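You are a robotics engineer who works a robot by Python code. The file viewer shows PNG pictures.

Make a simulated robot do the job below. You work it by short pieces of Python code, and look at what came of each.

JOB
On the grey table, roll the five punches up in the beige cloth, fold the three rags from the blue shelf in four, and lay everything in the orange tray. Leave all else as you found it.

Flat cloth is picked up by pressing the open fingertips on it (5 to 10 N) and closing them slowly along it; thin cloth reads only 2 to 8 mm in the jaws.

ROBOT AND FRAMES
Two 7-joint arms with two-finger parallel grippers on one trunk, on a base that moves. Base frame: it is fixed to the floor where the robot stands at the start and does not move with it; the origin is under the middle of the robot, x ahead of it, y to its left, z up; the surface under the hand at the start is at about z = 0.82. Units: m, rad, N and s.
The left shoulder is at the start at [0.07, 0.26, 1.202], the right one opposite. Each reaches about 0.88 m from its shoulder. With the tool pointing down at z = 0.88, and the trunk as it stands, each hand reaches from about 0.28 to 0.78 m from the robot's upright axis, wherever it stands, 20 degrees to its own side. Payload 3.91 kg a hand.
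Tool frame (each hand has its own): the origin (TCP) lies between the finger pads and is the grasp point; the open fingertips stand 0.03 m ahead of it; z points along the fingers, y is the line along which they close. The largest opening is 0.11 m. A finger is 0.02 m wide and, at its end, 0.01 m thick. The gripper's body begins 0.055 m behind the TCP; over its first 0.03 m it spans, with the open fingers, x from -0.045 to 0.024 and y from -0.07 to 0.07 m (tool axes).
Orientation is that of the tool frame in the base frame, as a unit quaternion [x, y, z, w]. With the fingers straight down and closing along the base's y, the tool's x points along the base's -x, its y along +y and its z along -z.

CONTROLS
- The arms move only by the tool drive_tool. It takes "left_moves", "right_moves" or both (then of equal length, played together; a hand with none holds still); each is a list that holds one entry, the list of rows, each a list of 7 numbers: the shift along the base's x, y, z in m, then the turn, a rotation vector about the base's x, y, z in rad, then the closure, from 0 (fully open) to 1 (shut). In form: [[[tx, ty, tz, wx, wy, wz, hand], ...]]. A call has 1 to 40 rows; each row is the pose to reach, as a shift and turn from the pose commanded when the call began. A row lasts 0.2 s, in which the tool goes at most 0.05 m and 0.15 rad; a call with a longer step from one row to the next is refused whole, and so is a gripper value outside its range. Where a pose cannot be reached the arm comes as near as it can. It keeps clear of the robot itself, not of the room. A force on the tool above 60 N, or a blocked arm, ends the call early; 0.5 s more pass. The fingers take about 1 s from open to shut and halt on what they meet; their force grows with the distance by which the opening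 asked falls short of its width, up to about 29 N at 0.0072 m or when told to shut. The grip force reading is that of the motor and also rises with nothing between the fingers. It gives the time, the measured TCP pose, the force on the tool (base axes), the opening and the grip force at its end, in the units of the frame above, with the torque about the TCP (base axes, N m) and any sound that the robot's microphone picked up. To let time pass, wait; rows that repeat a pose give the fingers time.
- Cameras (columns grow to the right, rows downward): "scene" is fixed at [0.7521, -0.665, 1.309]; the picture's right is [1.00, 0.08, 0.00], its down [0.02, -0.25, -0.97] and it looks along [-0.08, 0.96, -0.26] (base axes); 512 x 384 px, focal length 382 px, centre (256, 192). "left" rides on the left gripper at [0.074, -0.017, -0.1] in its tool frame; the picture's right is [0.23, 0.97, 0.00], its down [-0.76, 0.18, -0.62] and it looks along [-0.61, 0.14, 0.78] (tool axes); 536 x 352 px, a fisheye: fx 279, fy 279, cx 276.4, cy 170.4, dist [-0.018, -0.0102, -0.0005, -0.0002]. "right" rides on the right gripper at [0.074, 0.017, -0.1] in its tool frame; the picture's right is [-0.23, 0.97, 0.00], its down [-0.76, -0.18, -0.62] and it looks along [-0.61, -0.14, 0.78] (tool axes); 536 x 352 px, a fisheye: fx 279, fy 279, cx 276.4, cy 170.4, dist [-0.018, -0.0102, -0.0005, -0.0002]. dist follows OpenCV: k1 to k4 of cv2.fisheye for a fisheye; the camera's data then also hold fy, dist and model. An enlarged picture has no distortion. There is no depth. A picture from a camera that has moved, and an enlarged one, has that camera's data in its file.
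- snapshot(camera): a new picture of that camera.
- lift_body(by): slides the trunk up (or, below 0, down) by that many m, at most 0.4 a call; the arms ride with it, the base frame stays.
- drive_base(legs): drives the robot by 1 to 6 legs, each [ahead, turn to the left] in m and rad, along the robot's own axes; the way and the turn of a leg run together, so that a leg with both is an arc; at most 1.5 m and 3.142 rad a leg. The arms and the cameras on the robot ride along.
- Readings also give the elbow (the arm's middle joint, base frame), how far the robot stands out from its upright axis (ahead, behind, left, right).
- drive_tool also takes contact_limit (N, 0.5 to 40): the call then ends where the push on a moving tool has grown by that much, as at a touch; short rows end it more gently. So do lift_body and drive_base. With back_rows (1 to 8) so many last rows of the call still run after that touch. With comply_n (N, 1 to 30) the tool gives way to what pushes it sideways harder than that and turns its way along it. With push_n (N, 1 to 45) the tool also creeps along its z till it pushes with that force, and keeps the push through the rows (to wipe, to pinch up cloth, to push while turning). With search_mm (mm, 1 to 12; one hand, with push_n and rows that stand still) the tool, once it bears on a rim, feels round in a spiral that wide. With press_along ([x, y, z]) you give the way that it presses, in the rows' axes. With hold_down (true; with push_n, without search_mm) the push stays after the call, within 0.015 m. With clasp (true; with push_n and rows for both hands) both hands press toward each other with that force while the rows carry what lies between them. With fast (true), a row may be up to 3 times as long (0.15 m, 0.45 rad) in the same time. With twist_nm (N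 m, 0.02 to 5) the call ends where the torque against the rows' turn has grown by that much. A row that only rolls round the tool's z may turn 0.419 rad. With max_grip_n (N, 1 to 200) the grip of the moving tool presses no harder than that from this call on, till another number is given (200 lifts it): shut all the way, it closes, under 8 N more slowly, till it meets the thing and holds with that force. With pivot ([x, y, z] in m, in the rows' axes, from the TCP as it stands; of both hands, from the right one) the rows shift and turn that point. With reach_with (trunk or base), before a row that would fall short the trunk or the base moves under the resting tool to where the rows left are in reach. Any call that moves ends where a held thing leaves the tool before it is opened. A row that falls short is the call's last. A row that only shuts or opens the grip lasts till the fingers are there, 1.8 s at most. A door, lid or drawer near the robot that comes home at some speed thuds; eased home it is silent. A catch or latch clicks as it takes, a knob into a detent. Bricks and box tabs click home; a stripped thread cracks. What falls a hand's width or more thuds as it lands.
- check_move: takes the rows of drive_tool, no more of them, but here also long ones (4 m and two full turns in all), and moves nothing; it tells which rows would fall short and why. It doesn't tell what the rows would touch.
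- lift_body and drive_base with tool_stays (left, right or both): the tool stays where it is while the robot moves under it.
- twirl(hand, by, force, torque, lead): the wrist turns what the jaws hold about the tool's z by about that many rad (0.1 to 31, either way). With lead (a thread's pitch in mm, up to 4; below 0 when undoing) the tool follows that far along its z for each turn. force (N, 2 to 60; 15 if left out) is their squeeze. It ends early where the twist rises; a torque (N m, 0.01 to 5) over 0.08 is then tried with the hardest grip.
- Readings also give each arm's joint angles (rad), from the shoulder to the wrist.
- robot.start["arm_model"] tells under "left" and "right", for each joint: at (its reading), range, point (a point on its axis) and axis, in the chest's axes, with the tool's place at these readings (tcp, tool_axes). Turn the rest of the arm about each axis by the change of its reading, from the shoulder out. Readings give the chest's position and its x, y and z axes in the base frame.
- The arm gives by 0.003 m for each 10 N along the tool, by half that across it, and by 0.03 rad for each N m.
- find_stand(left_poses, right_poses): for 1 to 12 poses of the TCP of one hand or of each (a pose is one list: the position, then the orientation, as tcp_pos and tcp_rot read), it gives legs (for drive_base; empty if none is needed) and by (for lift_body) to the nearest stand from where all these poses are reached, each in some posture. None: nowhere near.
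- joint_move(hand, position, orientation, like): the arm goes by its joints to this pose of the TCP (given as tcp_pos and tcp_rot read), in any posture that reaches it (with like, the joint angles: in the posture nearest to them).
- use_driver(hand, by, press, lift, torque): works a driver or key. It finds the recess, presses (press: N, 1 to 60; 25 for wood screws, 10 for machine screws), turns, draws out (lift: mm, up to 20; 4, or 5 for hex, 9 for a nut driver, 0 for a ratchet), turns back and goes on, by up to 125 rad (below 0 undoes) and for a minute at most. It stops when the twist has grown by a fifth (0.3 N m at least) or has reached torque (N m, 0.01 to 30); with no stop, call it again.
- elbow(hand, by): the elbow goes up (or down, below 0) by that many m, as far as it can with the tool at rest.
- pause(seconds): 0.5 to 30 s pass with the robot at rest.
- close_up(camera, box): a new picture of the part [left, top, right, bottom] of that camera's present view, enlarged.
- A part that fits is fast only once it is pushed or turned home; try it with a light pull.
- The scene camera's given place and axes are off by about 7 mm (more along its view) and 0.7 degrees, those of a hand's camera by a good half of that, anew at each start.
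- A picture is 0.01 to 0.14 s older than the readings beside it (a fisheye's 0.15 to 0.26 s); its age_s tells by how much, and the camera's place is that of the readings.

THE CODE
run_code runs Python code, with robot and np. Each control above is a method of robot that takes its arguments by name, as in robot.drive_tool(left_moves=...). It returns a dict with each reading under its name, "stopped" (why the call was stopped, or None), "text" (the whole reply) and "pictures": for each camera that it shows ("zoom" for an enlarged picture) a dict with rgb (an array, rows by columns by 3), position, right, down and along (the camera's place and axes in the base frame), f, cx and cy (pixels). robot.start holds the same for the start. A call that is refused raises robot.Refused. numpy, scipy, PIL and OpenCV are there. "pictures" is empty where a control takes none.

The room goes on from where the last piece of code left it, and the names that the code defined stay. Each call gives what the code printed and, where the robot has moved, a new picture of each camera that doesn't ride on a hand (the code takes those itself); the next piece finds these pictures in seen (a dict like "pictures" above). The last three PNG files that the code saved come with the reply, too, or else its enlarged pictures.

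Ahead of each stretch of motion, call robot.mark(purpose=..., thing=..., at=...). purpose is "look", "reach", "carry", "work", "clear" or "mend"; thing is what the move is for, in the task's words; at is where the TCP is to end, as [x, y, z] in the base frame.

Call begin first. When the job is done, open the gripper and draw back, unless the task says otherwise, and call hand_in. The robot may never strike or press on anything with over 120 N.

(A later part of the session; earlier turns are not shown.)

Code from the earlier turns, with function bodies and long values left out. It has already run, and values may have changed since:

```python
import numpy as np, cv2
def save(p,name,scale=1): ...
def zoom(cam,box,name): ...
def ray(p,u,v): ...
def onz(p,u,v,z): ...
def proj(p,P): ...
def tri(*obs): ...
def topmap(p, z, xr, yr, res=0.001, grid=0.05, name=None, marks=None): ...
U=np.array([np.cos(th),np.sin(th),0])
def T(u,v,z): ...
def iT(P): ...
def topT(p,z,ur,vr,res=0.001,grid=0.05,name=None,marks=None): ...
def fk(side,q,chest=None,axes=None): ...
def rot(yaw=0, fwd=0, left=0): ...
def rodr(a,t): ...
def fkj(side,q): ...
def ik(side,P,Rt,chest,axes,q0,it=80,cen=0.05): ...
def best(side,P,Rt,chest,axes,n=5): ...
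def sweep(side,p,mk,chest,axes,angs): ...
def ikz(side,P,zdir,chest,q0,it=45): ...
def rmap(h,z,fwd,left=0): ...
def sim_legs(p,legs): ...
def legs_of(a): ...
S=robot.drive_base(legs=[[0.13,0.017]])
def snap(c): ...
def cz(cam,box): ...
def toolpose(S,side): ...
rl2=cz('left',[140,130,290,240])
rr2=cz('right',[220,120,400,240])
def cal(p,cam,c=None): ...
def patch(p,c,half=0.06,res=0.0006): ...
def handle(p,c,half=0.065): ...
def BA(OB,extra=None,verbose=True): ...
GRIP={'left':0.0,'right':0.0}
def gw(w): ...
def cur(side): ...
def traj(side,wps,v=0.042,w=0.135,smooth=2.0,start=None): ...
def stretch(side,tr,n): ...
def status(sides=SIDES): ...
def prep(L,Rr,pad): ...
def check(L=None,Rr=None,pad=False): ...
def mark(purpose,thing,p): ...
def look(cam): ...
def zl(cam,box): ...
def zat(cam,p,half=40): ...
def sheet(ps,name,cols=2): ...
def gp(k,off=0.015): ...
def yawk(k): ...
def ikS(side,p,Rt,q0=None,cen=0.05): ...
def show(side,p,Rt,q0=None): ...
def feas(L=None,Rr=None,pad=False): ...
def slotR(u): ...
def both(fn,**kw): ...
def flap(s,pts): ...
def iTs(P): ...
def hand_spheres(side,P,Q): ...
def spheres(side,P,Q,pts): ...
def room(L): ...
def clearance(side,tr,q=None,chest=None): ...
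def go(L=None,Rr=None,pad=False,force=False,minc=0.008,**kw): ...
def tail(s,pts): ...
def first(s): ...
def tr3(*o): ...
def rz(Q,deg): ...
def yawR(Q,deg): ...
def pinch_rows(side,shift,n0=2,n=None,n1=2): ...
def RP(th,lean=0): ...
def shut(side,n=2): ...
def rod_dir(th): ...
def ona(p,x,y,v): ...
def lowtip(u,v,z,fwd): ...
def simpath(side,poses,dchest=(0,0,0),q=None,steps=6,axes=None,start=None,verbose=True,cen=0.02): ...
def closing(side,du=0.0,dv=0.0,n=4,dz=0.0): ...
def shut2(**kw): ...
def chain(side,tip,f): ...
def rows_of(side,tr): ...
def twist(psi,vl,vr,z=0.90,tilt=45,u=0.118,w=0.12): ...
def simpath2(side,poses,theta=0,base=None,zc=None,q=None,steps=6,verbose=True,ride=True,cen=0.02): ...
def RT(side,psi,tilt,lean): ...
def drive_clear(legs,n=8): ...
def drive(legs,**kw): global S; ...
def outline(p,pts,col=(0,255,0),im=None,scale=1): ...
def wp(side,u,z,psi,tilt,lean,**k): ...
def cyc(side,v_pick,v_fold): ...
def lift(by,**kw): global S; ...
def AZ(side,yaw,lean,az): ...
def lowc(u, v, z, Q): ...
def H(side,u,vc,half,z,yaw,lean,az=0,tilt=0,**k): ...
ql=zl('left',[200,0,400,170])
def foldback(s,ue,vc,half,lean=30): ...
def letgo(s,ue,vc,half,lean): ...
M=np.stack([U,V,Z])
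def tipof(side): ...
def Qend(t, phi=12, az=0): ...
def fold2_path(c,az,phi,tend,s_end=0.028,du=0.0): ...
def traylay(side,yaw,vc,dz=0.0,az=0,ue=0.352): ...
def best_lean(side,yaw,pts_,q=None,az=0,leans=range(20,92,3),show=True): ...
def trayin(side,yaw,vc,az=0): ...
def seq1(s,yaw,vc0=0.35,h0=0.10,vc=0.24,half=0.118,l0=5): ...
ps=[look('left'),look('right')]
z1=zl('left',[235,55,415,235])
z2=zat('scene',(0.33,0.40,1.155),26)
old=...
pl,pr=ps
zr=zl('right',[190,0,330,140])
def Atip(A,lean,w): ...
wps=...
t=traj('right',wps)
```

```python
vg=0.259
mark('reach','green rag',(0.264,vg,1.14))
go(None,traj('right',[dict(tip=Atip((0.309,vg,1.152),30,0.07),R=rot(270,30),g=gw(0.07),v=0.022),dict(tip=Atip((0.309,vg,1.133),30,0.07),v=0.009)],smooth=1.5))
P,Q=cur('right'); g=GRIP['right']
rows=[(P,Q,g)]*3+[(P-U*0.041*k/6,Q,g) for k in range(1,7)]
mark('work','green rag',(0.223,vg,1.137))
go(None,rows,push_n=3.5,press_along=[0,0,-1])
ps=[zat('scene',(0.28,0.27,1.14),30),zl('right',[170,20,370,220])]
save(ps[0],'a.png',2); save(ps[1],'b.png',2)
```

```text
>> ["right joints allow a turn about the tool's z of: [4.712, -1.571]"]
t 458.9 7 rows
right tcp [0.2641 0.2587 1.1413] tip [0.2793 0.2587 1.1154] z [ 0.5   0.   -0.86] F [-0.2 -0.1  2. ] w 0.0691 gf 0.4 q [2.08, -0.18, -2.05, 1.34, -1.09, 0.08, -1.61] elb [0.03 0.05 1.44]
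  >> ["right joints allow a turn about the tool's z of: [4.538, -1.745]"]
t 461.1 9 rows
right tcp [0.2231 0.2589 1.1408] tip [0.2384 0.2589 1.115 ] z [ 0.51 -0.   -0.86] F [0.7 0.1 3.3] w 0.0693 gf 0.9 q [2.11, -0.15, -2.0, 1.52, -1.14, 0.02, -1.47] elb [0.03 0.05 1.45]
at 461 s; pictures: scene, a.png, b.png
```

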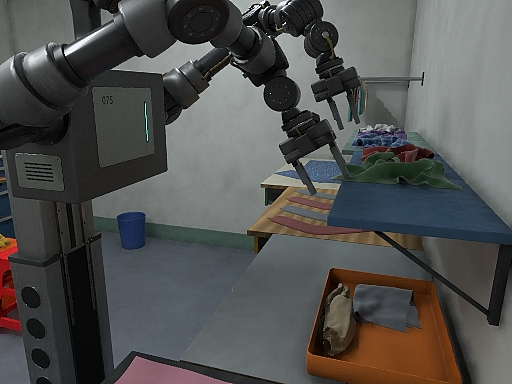

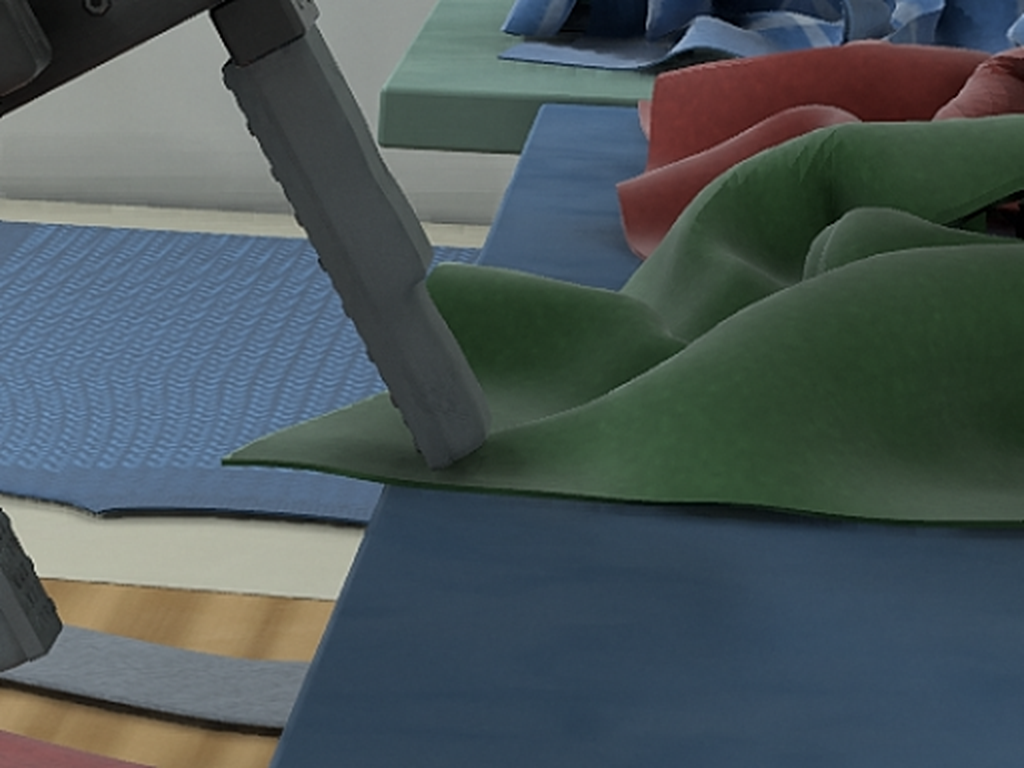

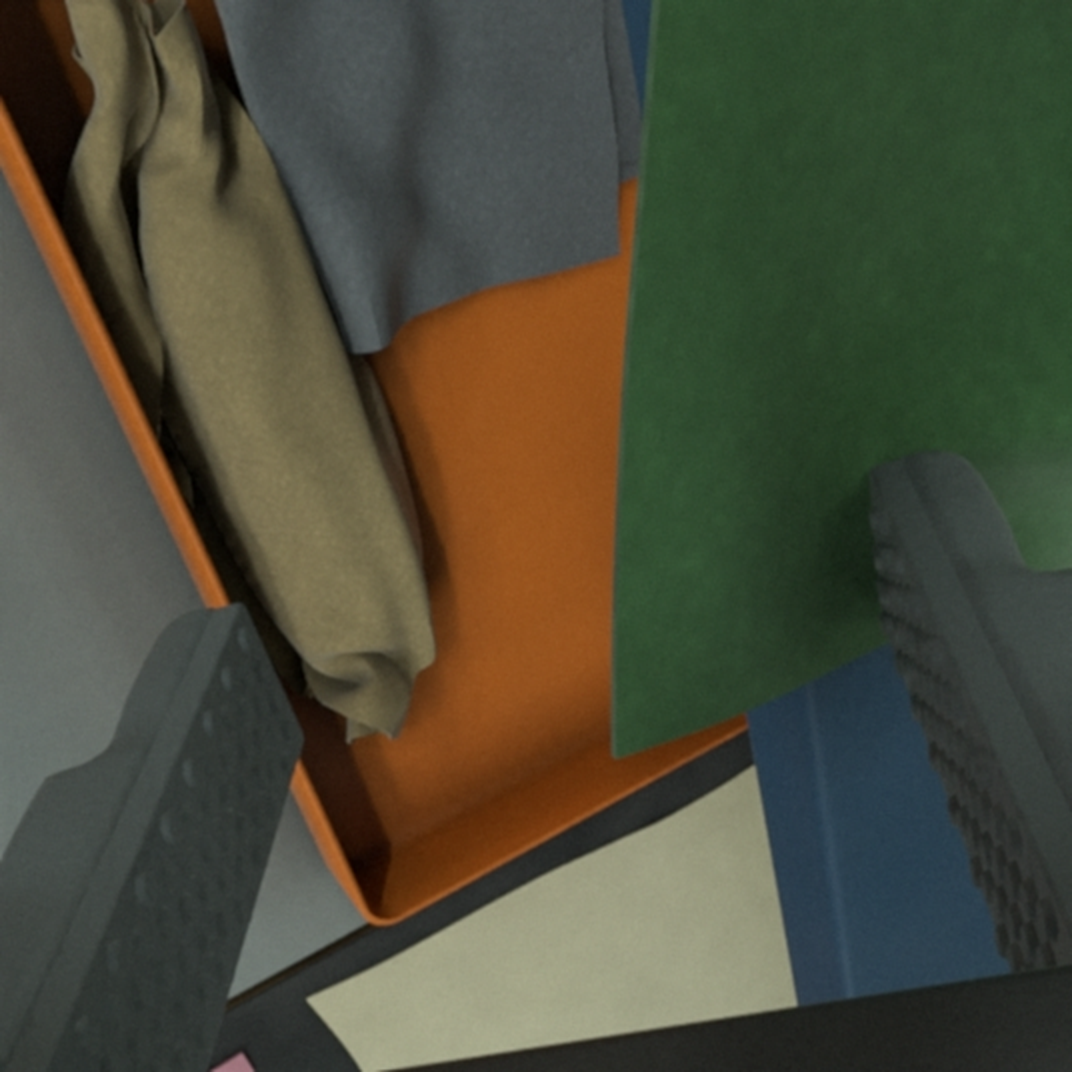

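```python
mark('reach','green rag',(0.235,vg,1.155))
go(None,traj('right',[dict(tip=(0.256,vg,1.134),R=rot(270,44),g=gw(0.03),w=0.08)],smooth=1.5))
shut('right',1)
print(S['right_gripper_width'] if 'right_gripper_width' in S else [k for k in S if k.startswith('right')])
save(zat('scene',(0.27,0.27,1.14),30),'c.png',2)
```

```text
>> ["right joints allow a turn about the tool's z of: [4.363, -1.745]"]
t 462.5 5 rows
right tcp [0.2348 0.2585 1.155 ] tip [0.2555 0.2585 1.1333] z [ 0.69  0.   -0.72] F [-0.1  0.1  0.8] w 0.0298 gf 0.0 q [2.14, -0.17, -2.03, 1.62, -1.15, -0.22, -1.35] elb [0.02 0.05 1.46]
  >> ["right joints allow a turn about the tool's z of: [4.363, -1.745]"]
t 463.5 1 rows
right tcp [0.2348 0.2588 1.155 ] tip [0.2555 0.2588 1.1333] z [ 0.69  0.   -0.72] F [-0.1  0.1  1. ] w 0.0023 gf 28.9 q [2.14, -0.17, -2.03, 1.62, -1.15, -0.22, -1.35] elb [0.02 0.05 1.46]
0.0023
at 464 s; pictures: scene, c.png
```

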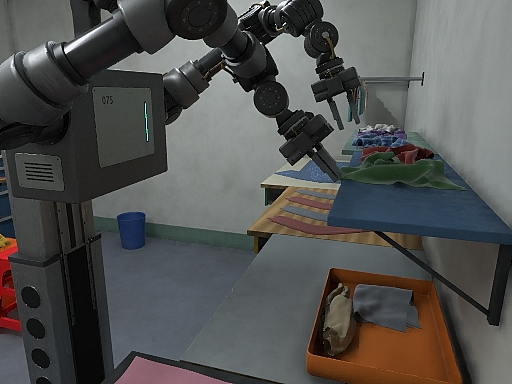

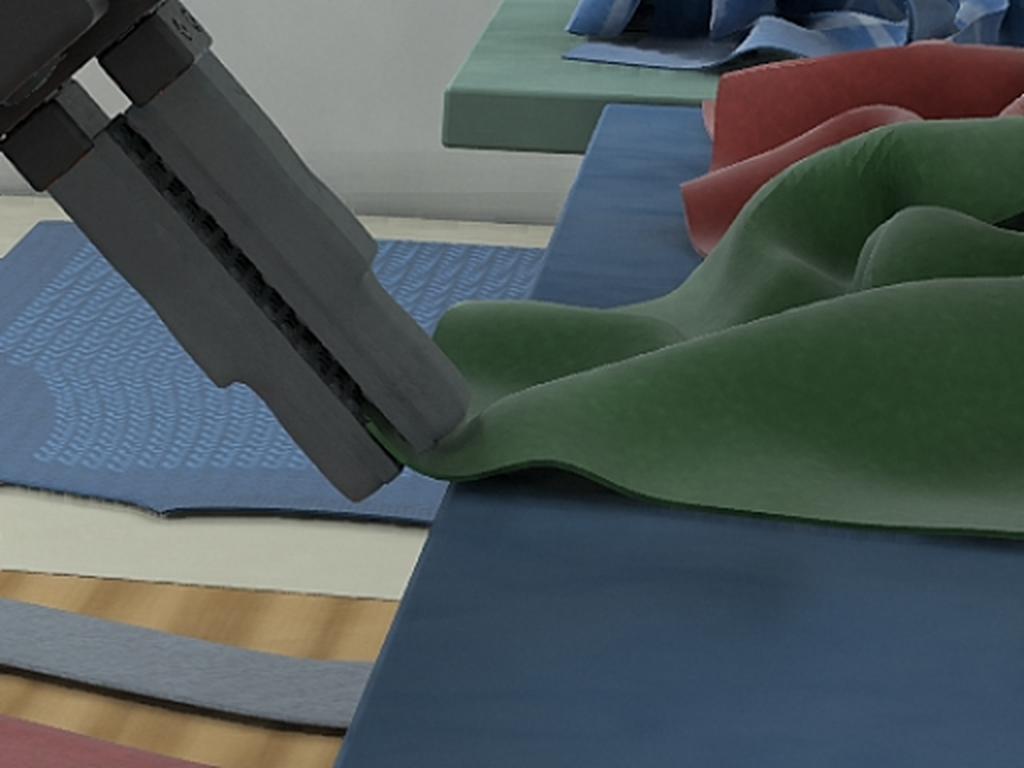

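```python
mark('carry','green rag',(0.21,0.15,1.357))
go(None,traj('right',[dict(tip=(0.248,0.24,1.19),R=rot(270,35),v=0.022),dict(tip=(0.225,0.15,1.33),R=rot(270,25),v=0.028)]))
ps=[zat('scene',(0.30,0.24,1.22),65),look('left'),look('right')]
save(ps[0],'a.png',2); save(ps[1],'b.png',2); save(ps[2],'c.png',2)
```

```text
>> ["right joints allow a turn about the tool's z of: [4.887, -1.396]"]
t 466.1 11 rows
right tcp [0.2117 0.1498 1.3575] tip [0.2244 0.1498 1.3303] z [ 0.42  0.   -0.91] F [-0.2 -0.4  0.6] w 0.0023 gf 29.3 q [2.5, 0.07, -2.02, 1.4, -1.25, 0.55, -1.83] elb [-0.06 -0.04  1.56]
at 467 s; pictures: scene, a.png, b.png, c.png
```

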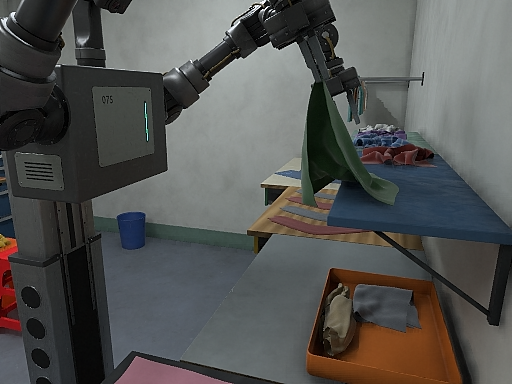

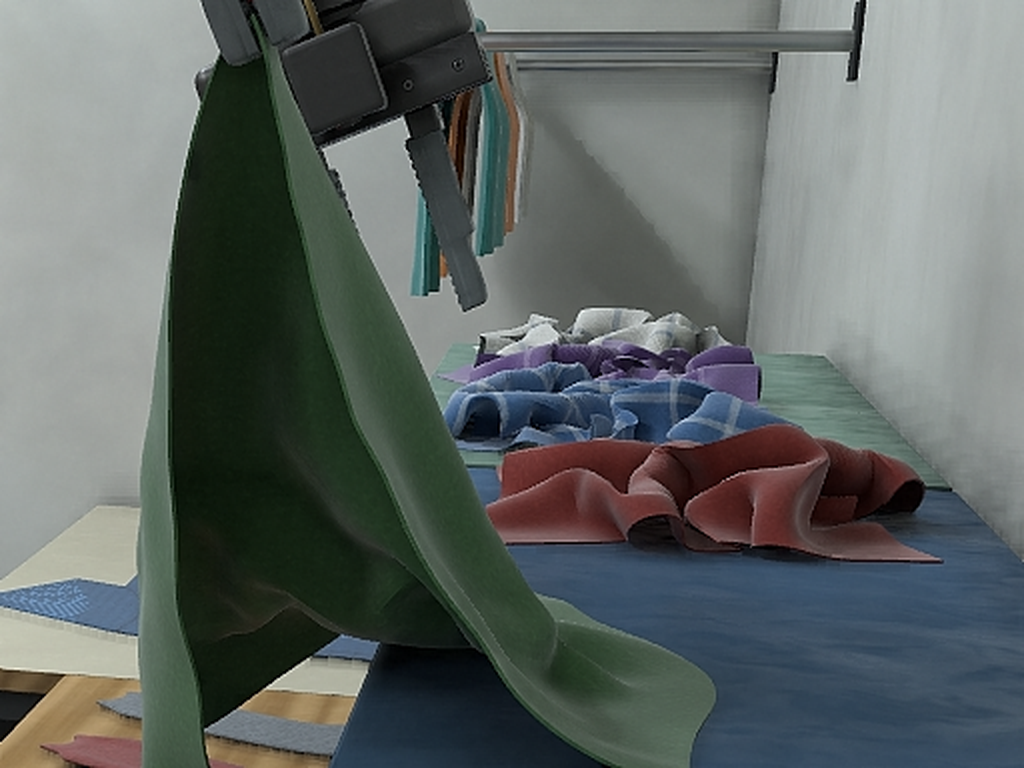

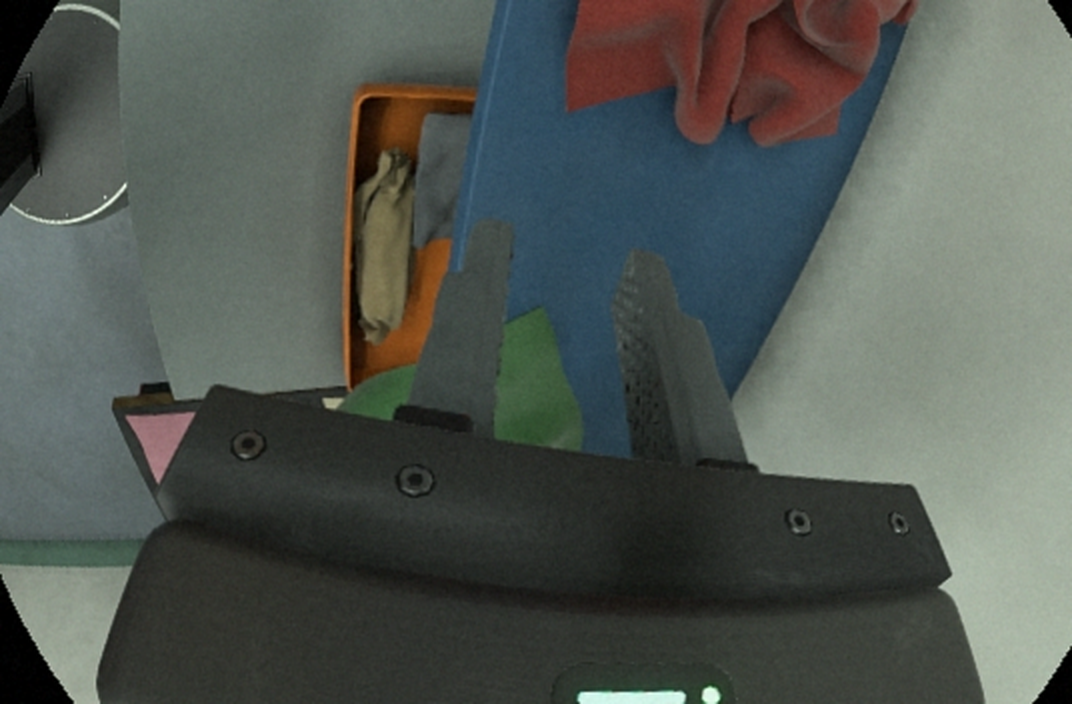

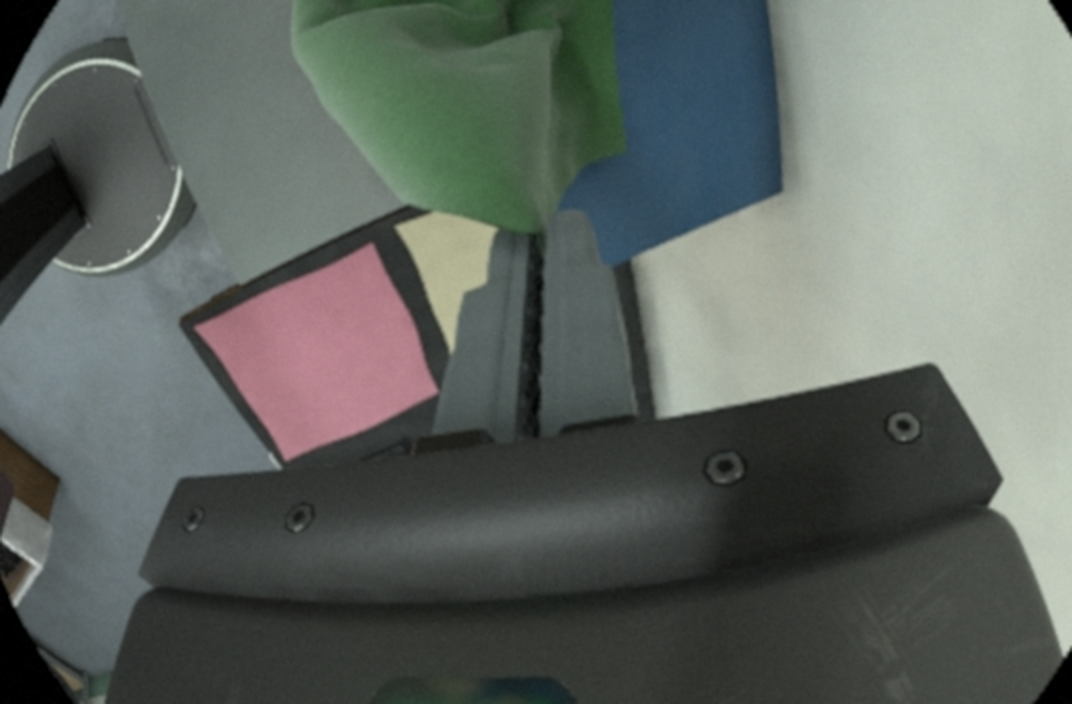

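```python
Qg=yawR(rot(-90,0,-82),45)
L=traj('left',[dict(tip=(0.17,0.42,1.19),R=rot(-90,22,-20)),dict(tip=(0.07,0.31,1.06),R=Qg,g=gw(0.04))])
print(len(L),feas(L)[1][:300],min(clearance('left',L),key=lambda a:a[0]))
L2=traj('left',[dict(tip=(0.17,0.42,1.19),R=rot(-90,22,-20)),dict(tip=(0.07,0.31,1.06),R=Qg,g=gw(0.04)),dict(tip=(0.14,0.2,1.05))])
print(feas(L2)[1][:300])
for y,l,z in [(135,15,1.29),(135,10,1.27),(135,20,1.3)]:
    Rr=traj('right',[dict(tip=(0.16,0.15,1.32),R=rot(230,22)),dict(tip=(0.14,0.15,z),R=rot(y,l))],w=0.13)
    print(len(Rr),feas(L,Rr)[1][:300],min(clearance('right',Rr),key=lambda a:a[0]))
```

```text
14 left hand would fall short: row 11, 12, 13, 14 (row 11: joint 4 at its end (1 is at the shoulder); short by 0.023 m and 0.122 rad; the last pose is in reach with the trunk moved by 0.05 m; with reach_with the robot looks for a place from which the rows are in reach) (0.13280271487551024, 'body', 'blue shelf')
left hand would fall short: row 10, 11, 12, 13 (row 10: joint 4 at its end (1 is at the shoulder); short by 0.008 m and 0.035 rad; another posture of the arm reaches the last pose; with reach_with the robot looks for a place from which the rows are in reach)
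21 left hand would fall short: row 16, 17, 18, 19, 20, 21 (row 16: joint 4 at its end (1 is at the shoulder); short by 0.015 m and 0.087 rad; the last pose is in reach with the trunk moved by 0.05 m; with reach_with the robot looks for a place from which the rows are in reach) (0.2611117107126458, 'body', 'wall')
21 left hand would fall short: row 16, 17, 18, 19, 20, 21 (row 16: joint 4 at its end (1 is at the shoulder); short by 0.015 m and 0.087 rad; the last pose is in reach with the trunk moved by 0.05 m; with reach_with the robot looks for a place from which the rows are in reach) (0.24403471572748325, 'body', 'blue shelf')
21 left hand would fall short: row 16, 17, 18, 19, 20, 21 (row 16: joint 4 at its end (1 is at the shoulder); short by 0.015 m and 0.087 rad; the last pose is in reach with the trunk moved by 0.05 m; with reach_with the robot looks for a place from which the rows are in reach) (0.26110865128329563, 'body', 'wall')
at 467 s; pictures: scene
```

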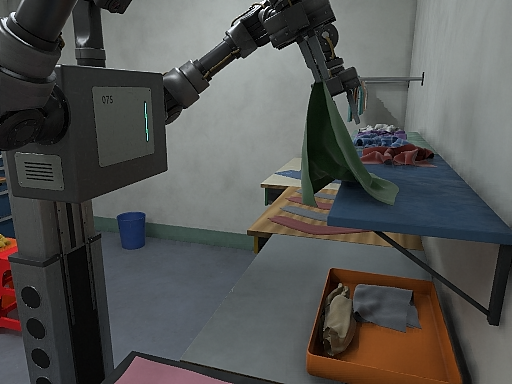

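```python
Qg=yawR(rot(-90,0,-80),30)
L=traj('left',[dict(tip=(0.18,0.42,1.19),R=rot(-90,20,-20)),dict(tip=(0.105,0.32,1.05),R=Qg,g=gw(0.04))])
Rr=traj('right',[dict(tip=(0.165,0.15,1.32),R=rot(235,22),v=0.02),dict(tip=(0.15,0.15,1.29),R=rot(125,12))],w=0.14)
ok,t=feas(L,Rr); print(len(L),len(Rr),t[:300],min(clearance('left',L),key=lambda a:a[0]))
if ok:
    mark('reach','green rag',(0.09,0.345,1.055))
    go(L,Rr)
    ps=[zat('scene',(0.15,0.17,1.10),100),look('left'),look('right')]
    save(ps[0],'a.png',2); save(ps[1],'b.png',2); save(ps[2],'c.png',2)
```

```text
13 21 every row is in reach (0.09784055535648707, 'body', 'blue shelf')
  >> ["left joints allow a turn about the tool's z of: [4.014, -1.92]", "right joints allow a turn about the tool's z of: [2.094, -4.189]"]
t 472.0 21 rows
left tcp [0.0905 0.3455 1.0554] tip [0.1051 0.3198 1.0501] z [ 0.49 -0.86 -0.18] F [0.2 0.2 0. ] w 0.0395 gf 0.0 q [1.2, 1.02, -1.86, 2.29, 0.28, -0.22, 1.05] elb [-0.09  0.79  1.18]
right tcp [0.1443 0.1498 1.3189] tip [0.1506 0.1499 1.2896] z [ 0.21  0.   -0.98] F [-0.1 -0.2  0.6] w 0.0023 gf 29.4 q [2.52, 0.11, -2.01, 1.6, -1.2, 0.72, 0.85] elb [-0.07 -0.05  1.57]
at 474 s; pictures: scene, a.png, b.png, c.png
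```

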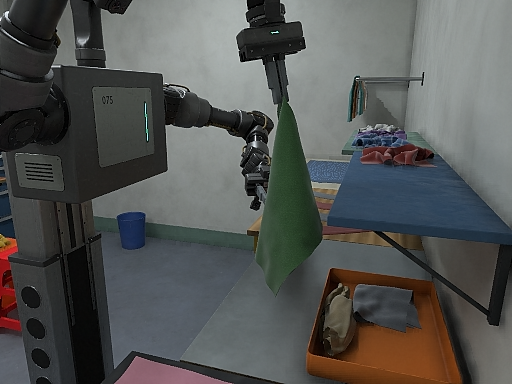

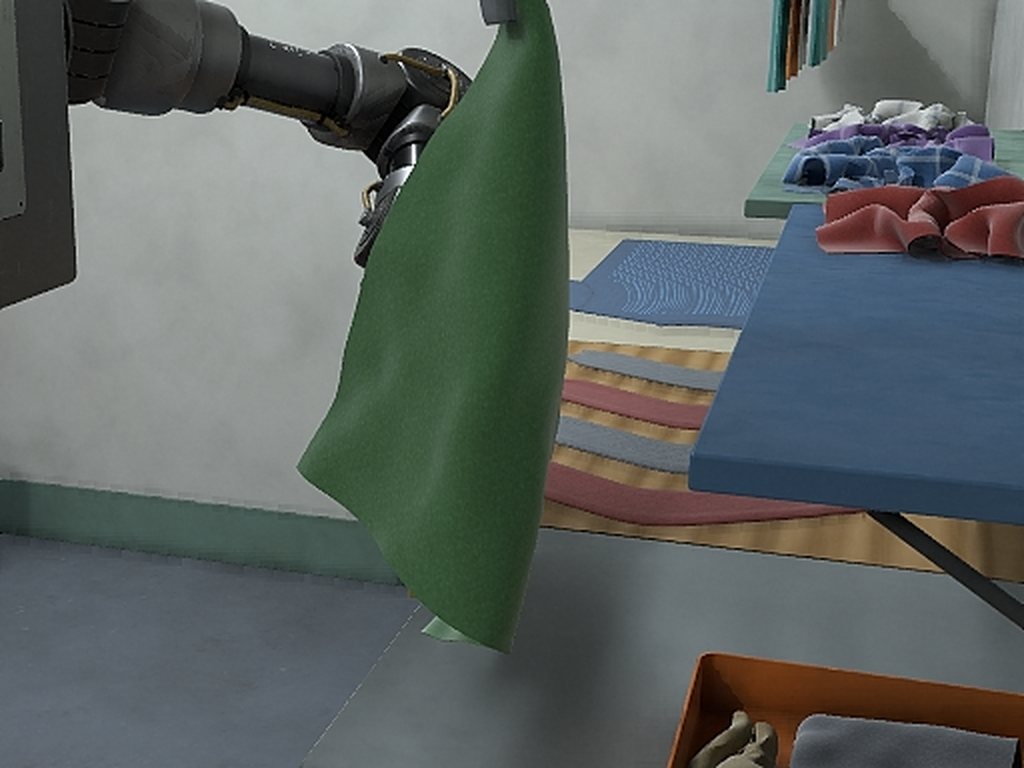

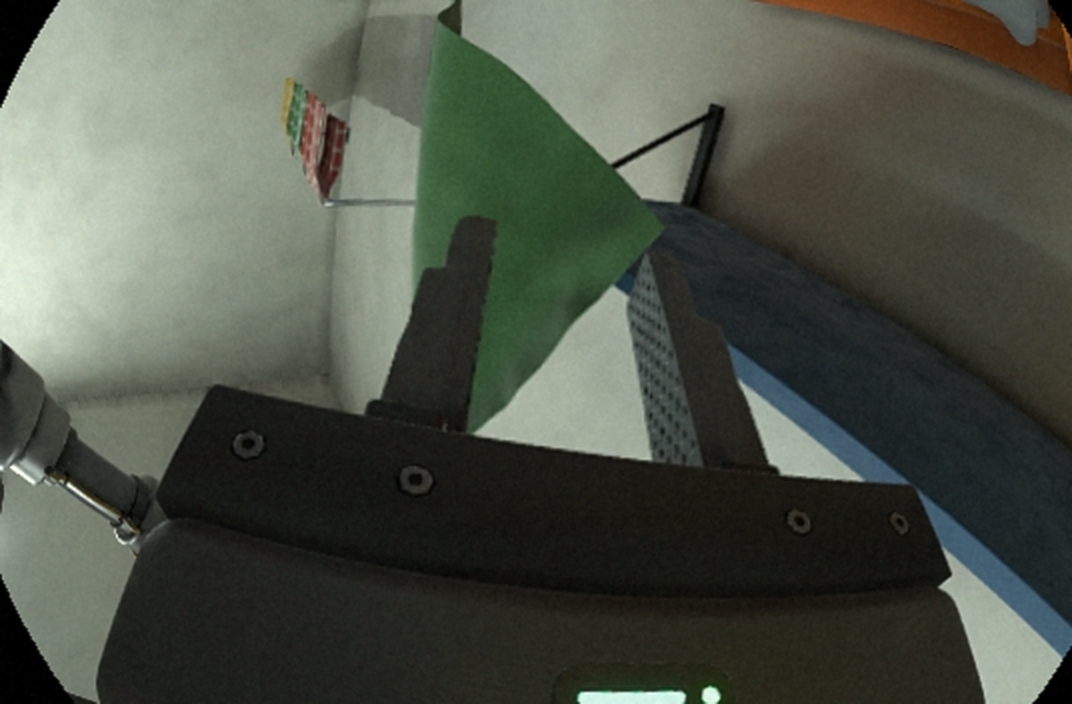

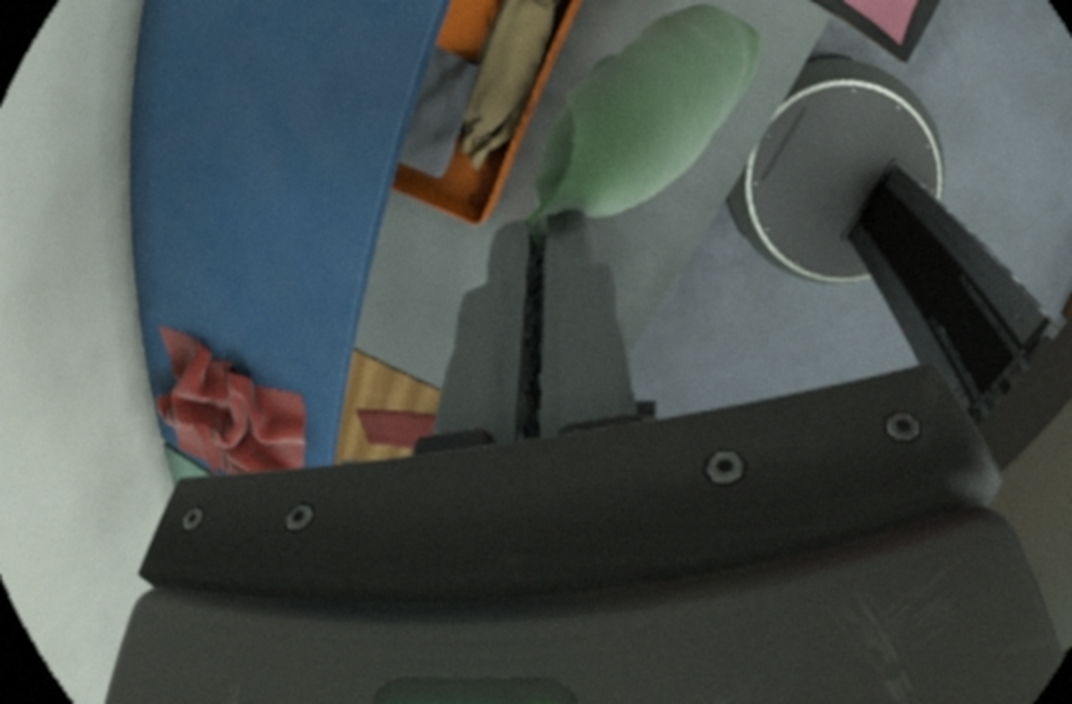

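```python
S=robot.pause(seconds=2.5)
ps=[zat('scene',(0.15,0.17,1.10),100),look('left'),look('right')]
p2=zat('scene',(0.15,0.17,1.10),100)
sheet([ps[0],p2],'a.png',2); save(ps[1],'b.png',2); save(ps[2],'c.png',2)
```

```text
at 482 s; pictures: scene, a.png, b.png, c.png
```

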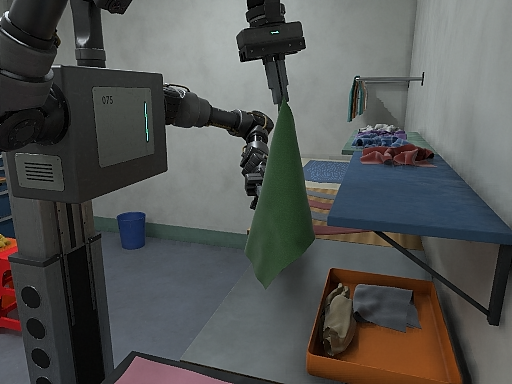

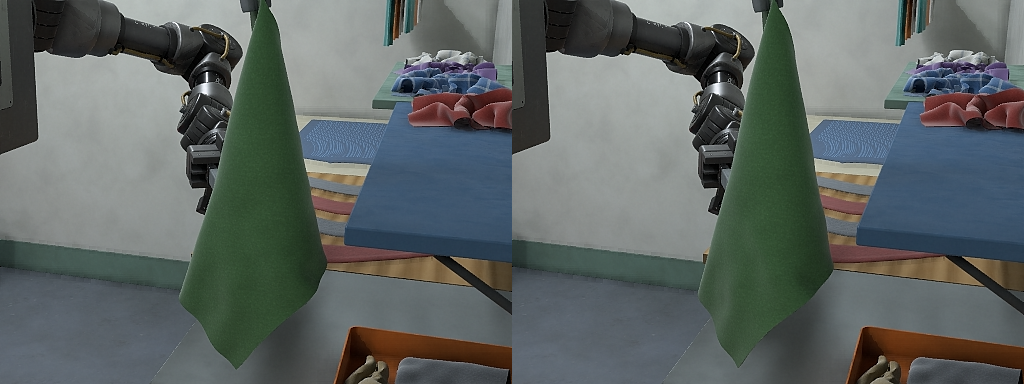

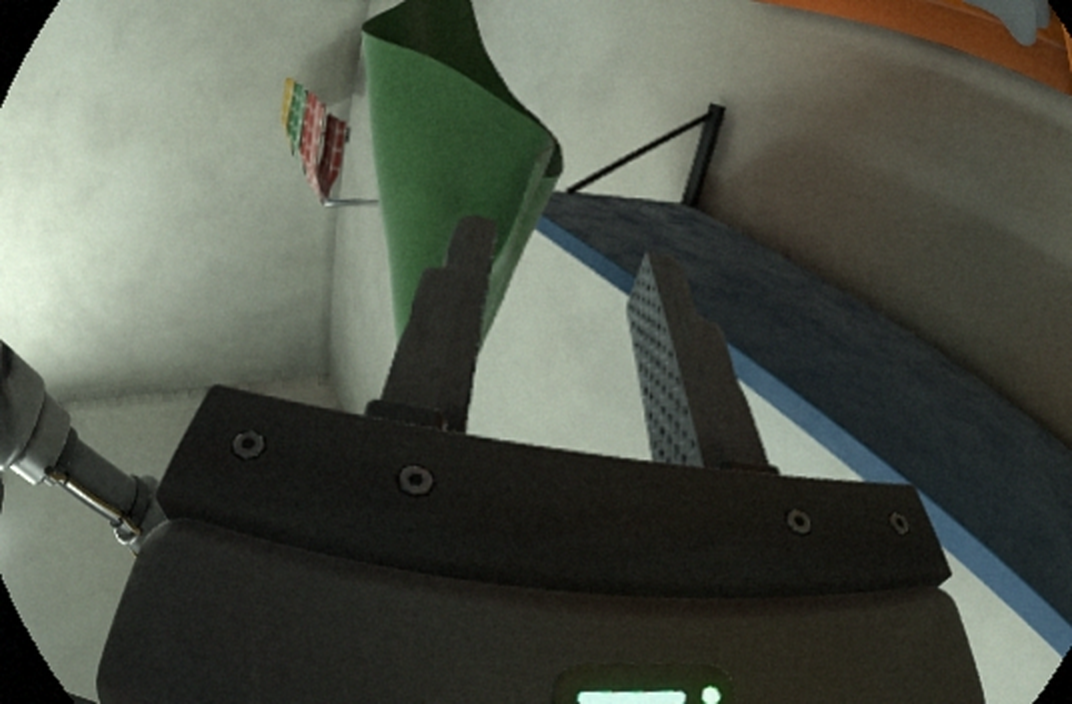

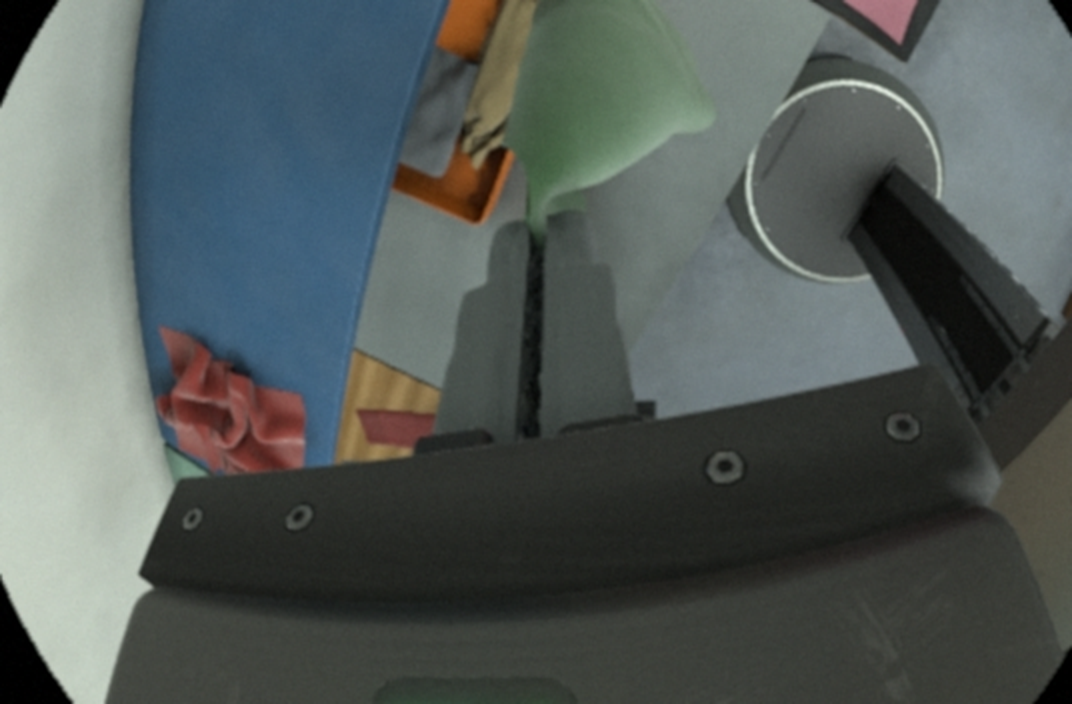

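```python
S=robot.pause(seconds=5)
ims=[look('left') for k in range(4)]
sheet(ims,'a.png',2)
ps=[zat('scene',(0.15,0.17,1.10),100),look('left'),look('right')]
save(ps[0],'b.png',2); save(ps[2],'c.png',2)
```

```text
at 487 s; pictures: scene, a.png, b.png, c.png
```

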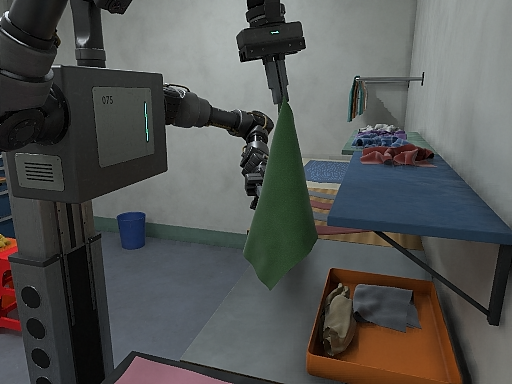

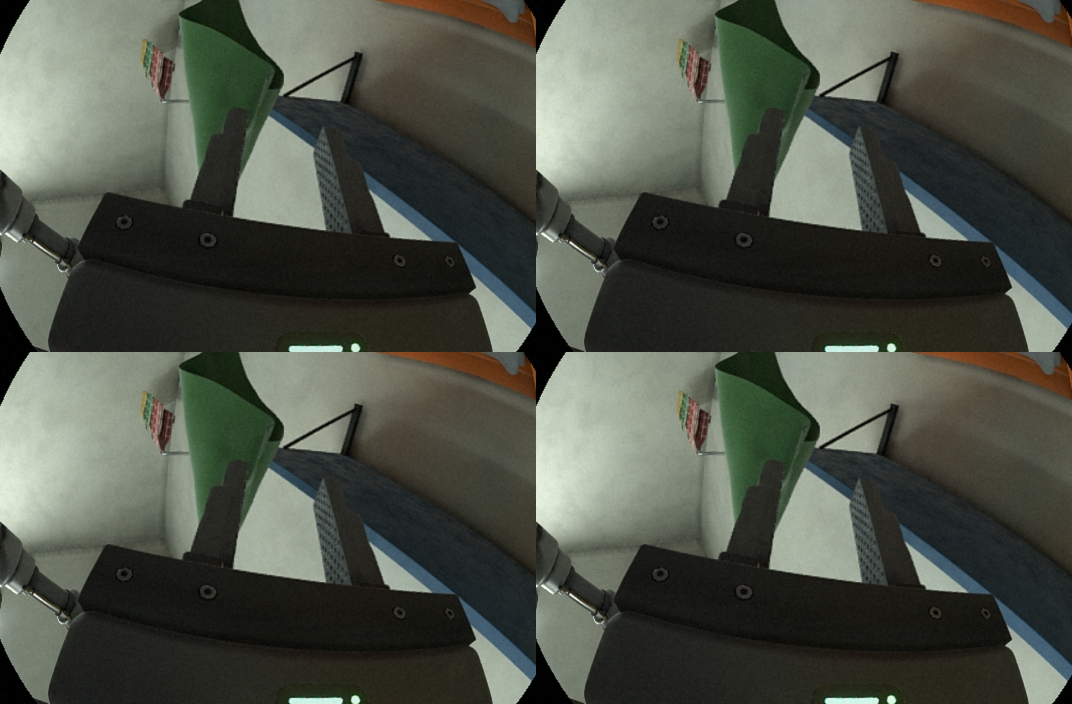

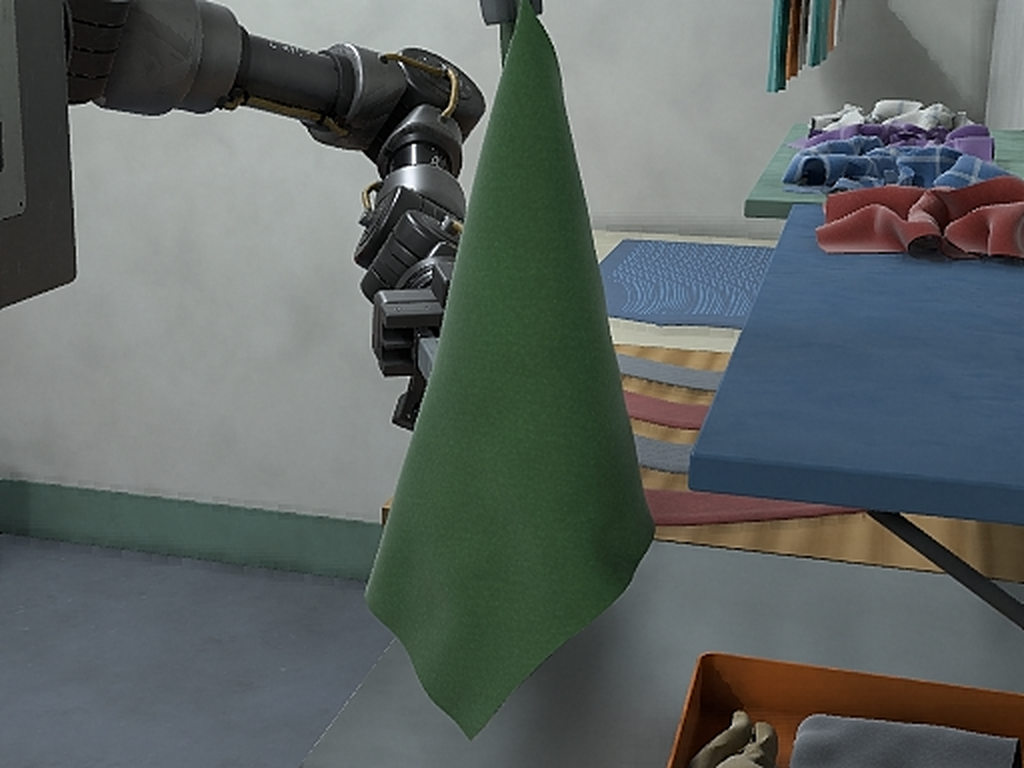

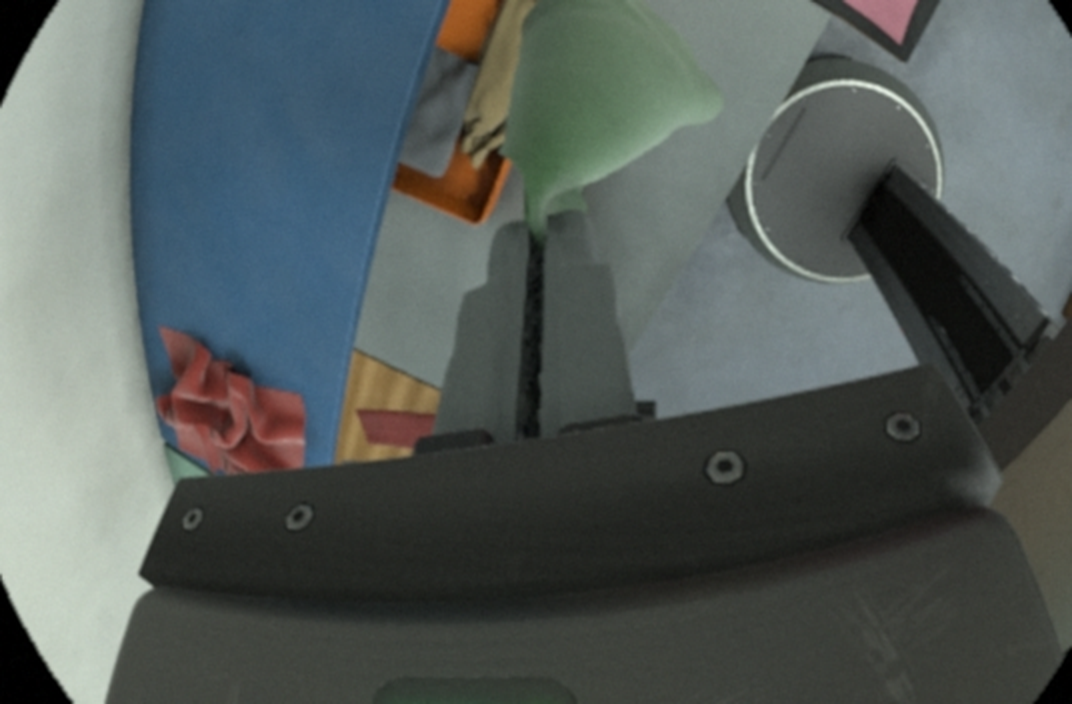

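```python
psn,pl,pr=ps
zA=zl('left',[165,0,315,150]); save(zA,'a.png',2)
zB=zl('right',[230,0,380,130]); save(zB,'b.png',2)
print(np.round(iT(pl['position']),3))
```

```text
[0.016 0.433 0.998]
at 487 s; pictures: a.png, b.png
```

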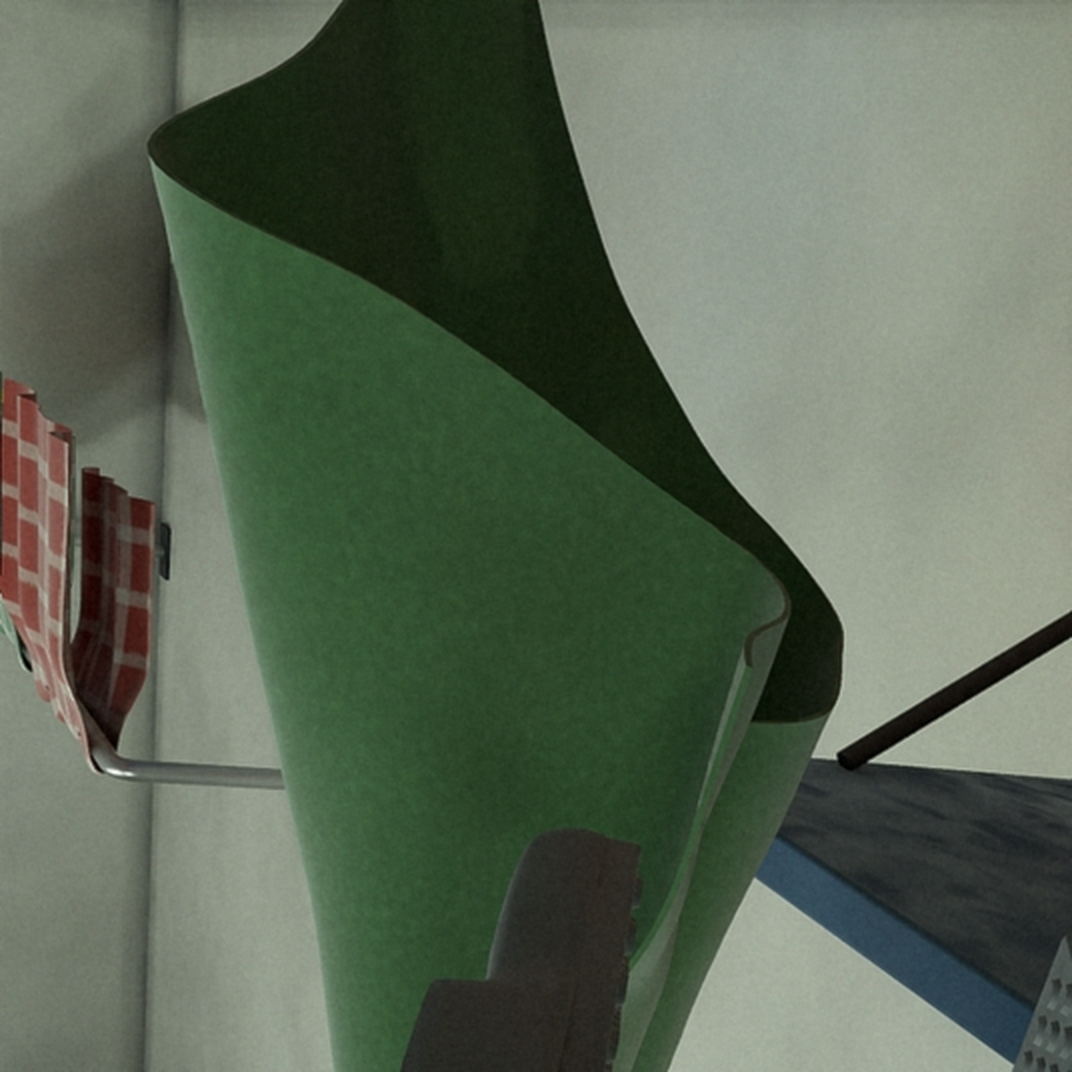

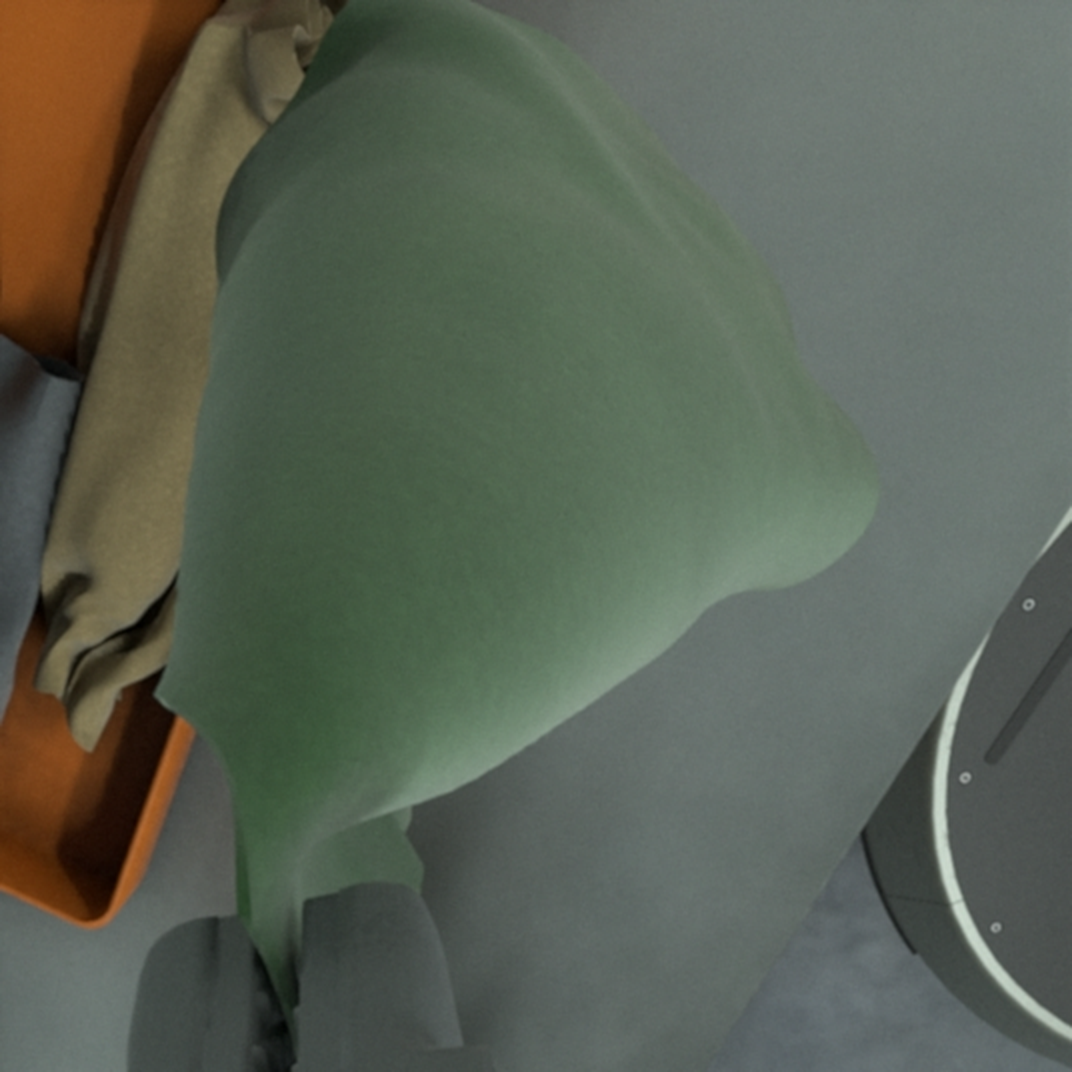

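```python
tipR=tipof('right')
for a in [(750,667),(752,635),(790,605)]:
    for b in [(422,872),(410,812),(404,832)]:
        X,e=tr3((zA,a[0]/2,a[1]/2),(zB,b[0]/2,b[1]/2)); print(a,b,X,e,round(np.linalg.norm(T(*X)-tipR),3))
print('robot-side fold',tr3((zA,150/2,150/2),(psn,365/2,600/2)),tr3((zA,150/2,150/2),(zB,878/2,490/2)))
print('wall-side fold',tr3((zA,840/2,690/2),(psn,655/2,537/2)))
print('bottom',[ (v,ona(psn,472/2,740/2,v),round(np.linalg.norm(T(*ona(psn,472/2,740/2,v))-tipR),3)) for v in (0.08,0.10,0.12,0.14)])
for a in [(750,667),(740,672),(700,800),(680,890),(635,960),(790,605),(600,440),(400,300)]:
    print(a,[ona(zA,a[0]/2,a[1]/2,v) for v in (0.18,0.20,0.22)])
```

```text
(750, 667) (422, 872) [0.1424 0.2366 1.0391] [0.8 0.8] 0.265
(750, 667) (410, 812) [0.1509 0.2234 1.0419] [0.9 0.9] 0.258
(750, 667) (404, 832) [0.1494 0.2279 1.0414] [2. 2.] 0.26
(752, 635) (422, 872) [0.1417 0.2379 1.0347] [1.6 1.6] 0.27
(752, 635) (410, 812) [0.1503 0.2246 1.0372] [1.7 1.7] 0.263
(752, 635) (404, 832) [0.1487 0.2292 1.0367] [2.9 2.9] 0.265
(790, 605) (422, 872) [0.1429 0.2413 1.0289] [0. 0.] 0.276
(790, 605) (410, 812) [0.1517 0.228  1.0311] [0. 0.] 0.27
(790, 605) (404, 832) [0.1501 0.2326 1.0307] [1.2 1.2] 0.272
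robot-side fold (array([0.0857, 0.1163, 0.9929]), array([1.2, 1.2])) (array([0.0841, 0.1267, 0.9931]), array([1.8, 1.8]))
wall-side fold (array([0.2368, 0.1198, 1.0557]), array([10.4, 10.4]))
bottom [(0.08, array([0.155 , 0.08  , 0.9434]), np.float64(0.353)), (0.1, array([0.15  , 0.1   , 0.9319]), np.float64(0.361)), (0.12, array([0.145 , 0.12  , 0.9204]), np.float64(0.37)), (0.14, array([0.1399, 0.14  , 0.9089]), np.float64(0.381))]
(750, 667) [array([0.1776, 0.18  , 1.0505]), array([0.1648, 0.2   , 1.0464]), array([0.152 , 0.22  , 1.0423])]
(740, 672) [array([0.1757, 0.18  , 1.0516]), array([0.163 , 0.2   , 1.0474]), array([0.1504, 0.22  , 1.0432])]
(700, 800) [array([0.1725, 0.18  , 1.0762]), array([0.1601, 0.2   , 1.07  ]), array([0.1477, 0.22  , 1.0639])]
(680, 890) [array([0.172 , 0.18  , 1.0944]), array([0.1596, 0.2   , 1.0868]), array([0.1473, 0.22  , 1.0792])]
(635, 960) [array([0.1648, 0.18  , 1.1092]), array([0.1531, 0.2   , 1.1004]), array([0.1413, 0.22  , 1.0917])]
(790, 605) [array([0.1834, 0.18  , 1.0387]), array([0.1702, 0.2   , 1.0355]), array([0.157 , 0.22  , 1.0323])]
(600, 440) [array([0.1406, 0.18  , 1.0177]), array([0.1308, 0.2   , 1.0162]), array([0.1209, 0.22  , 1.0146])]
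(400, 300) [array([0.1056, 0.18  , 1.0046]), array([0.0985, 0.2   , 1.0041]), array([0.0915, 0.22  , 1.0036])]
at 487 s; pictures: none, as the robot has not moved
```

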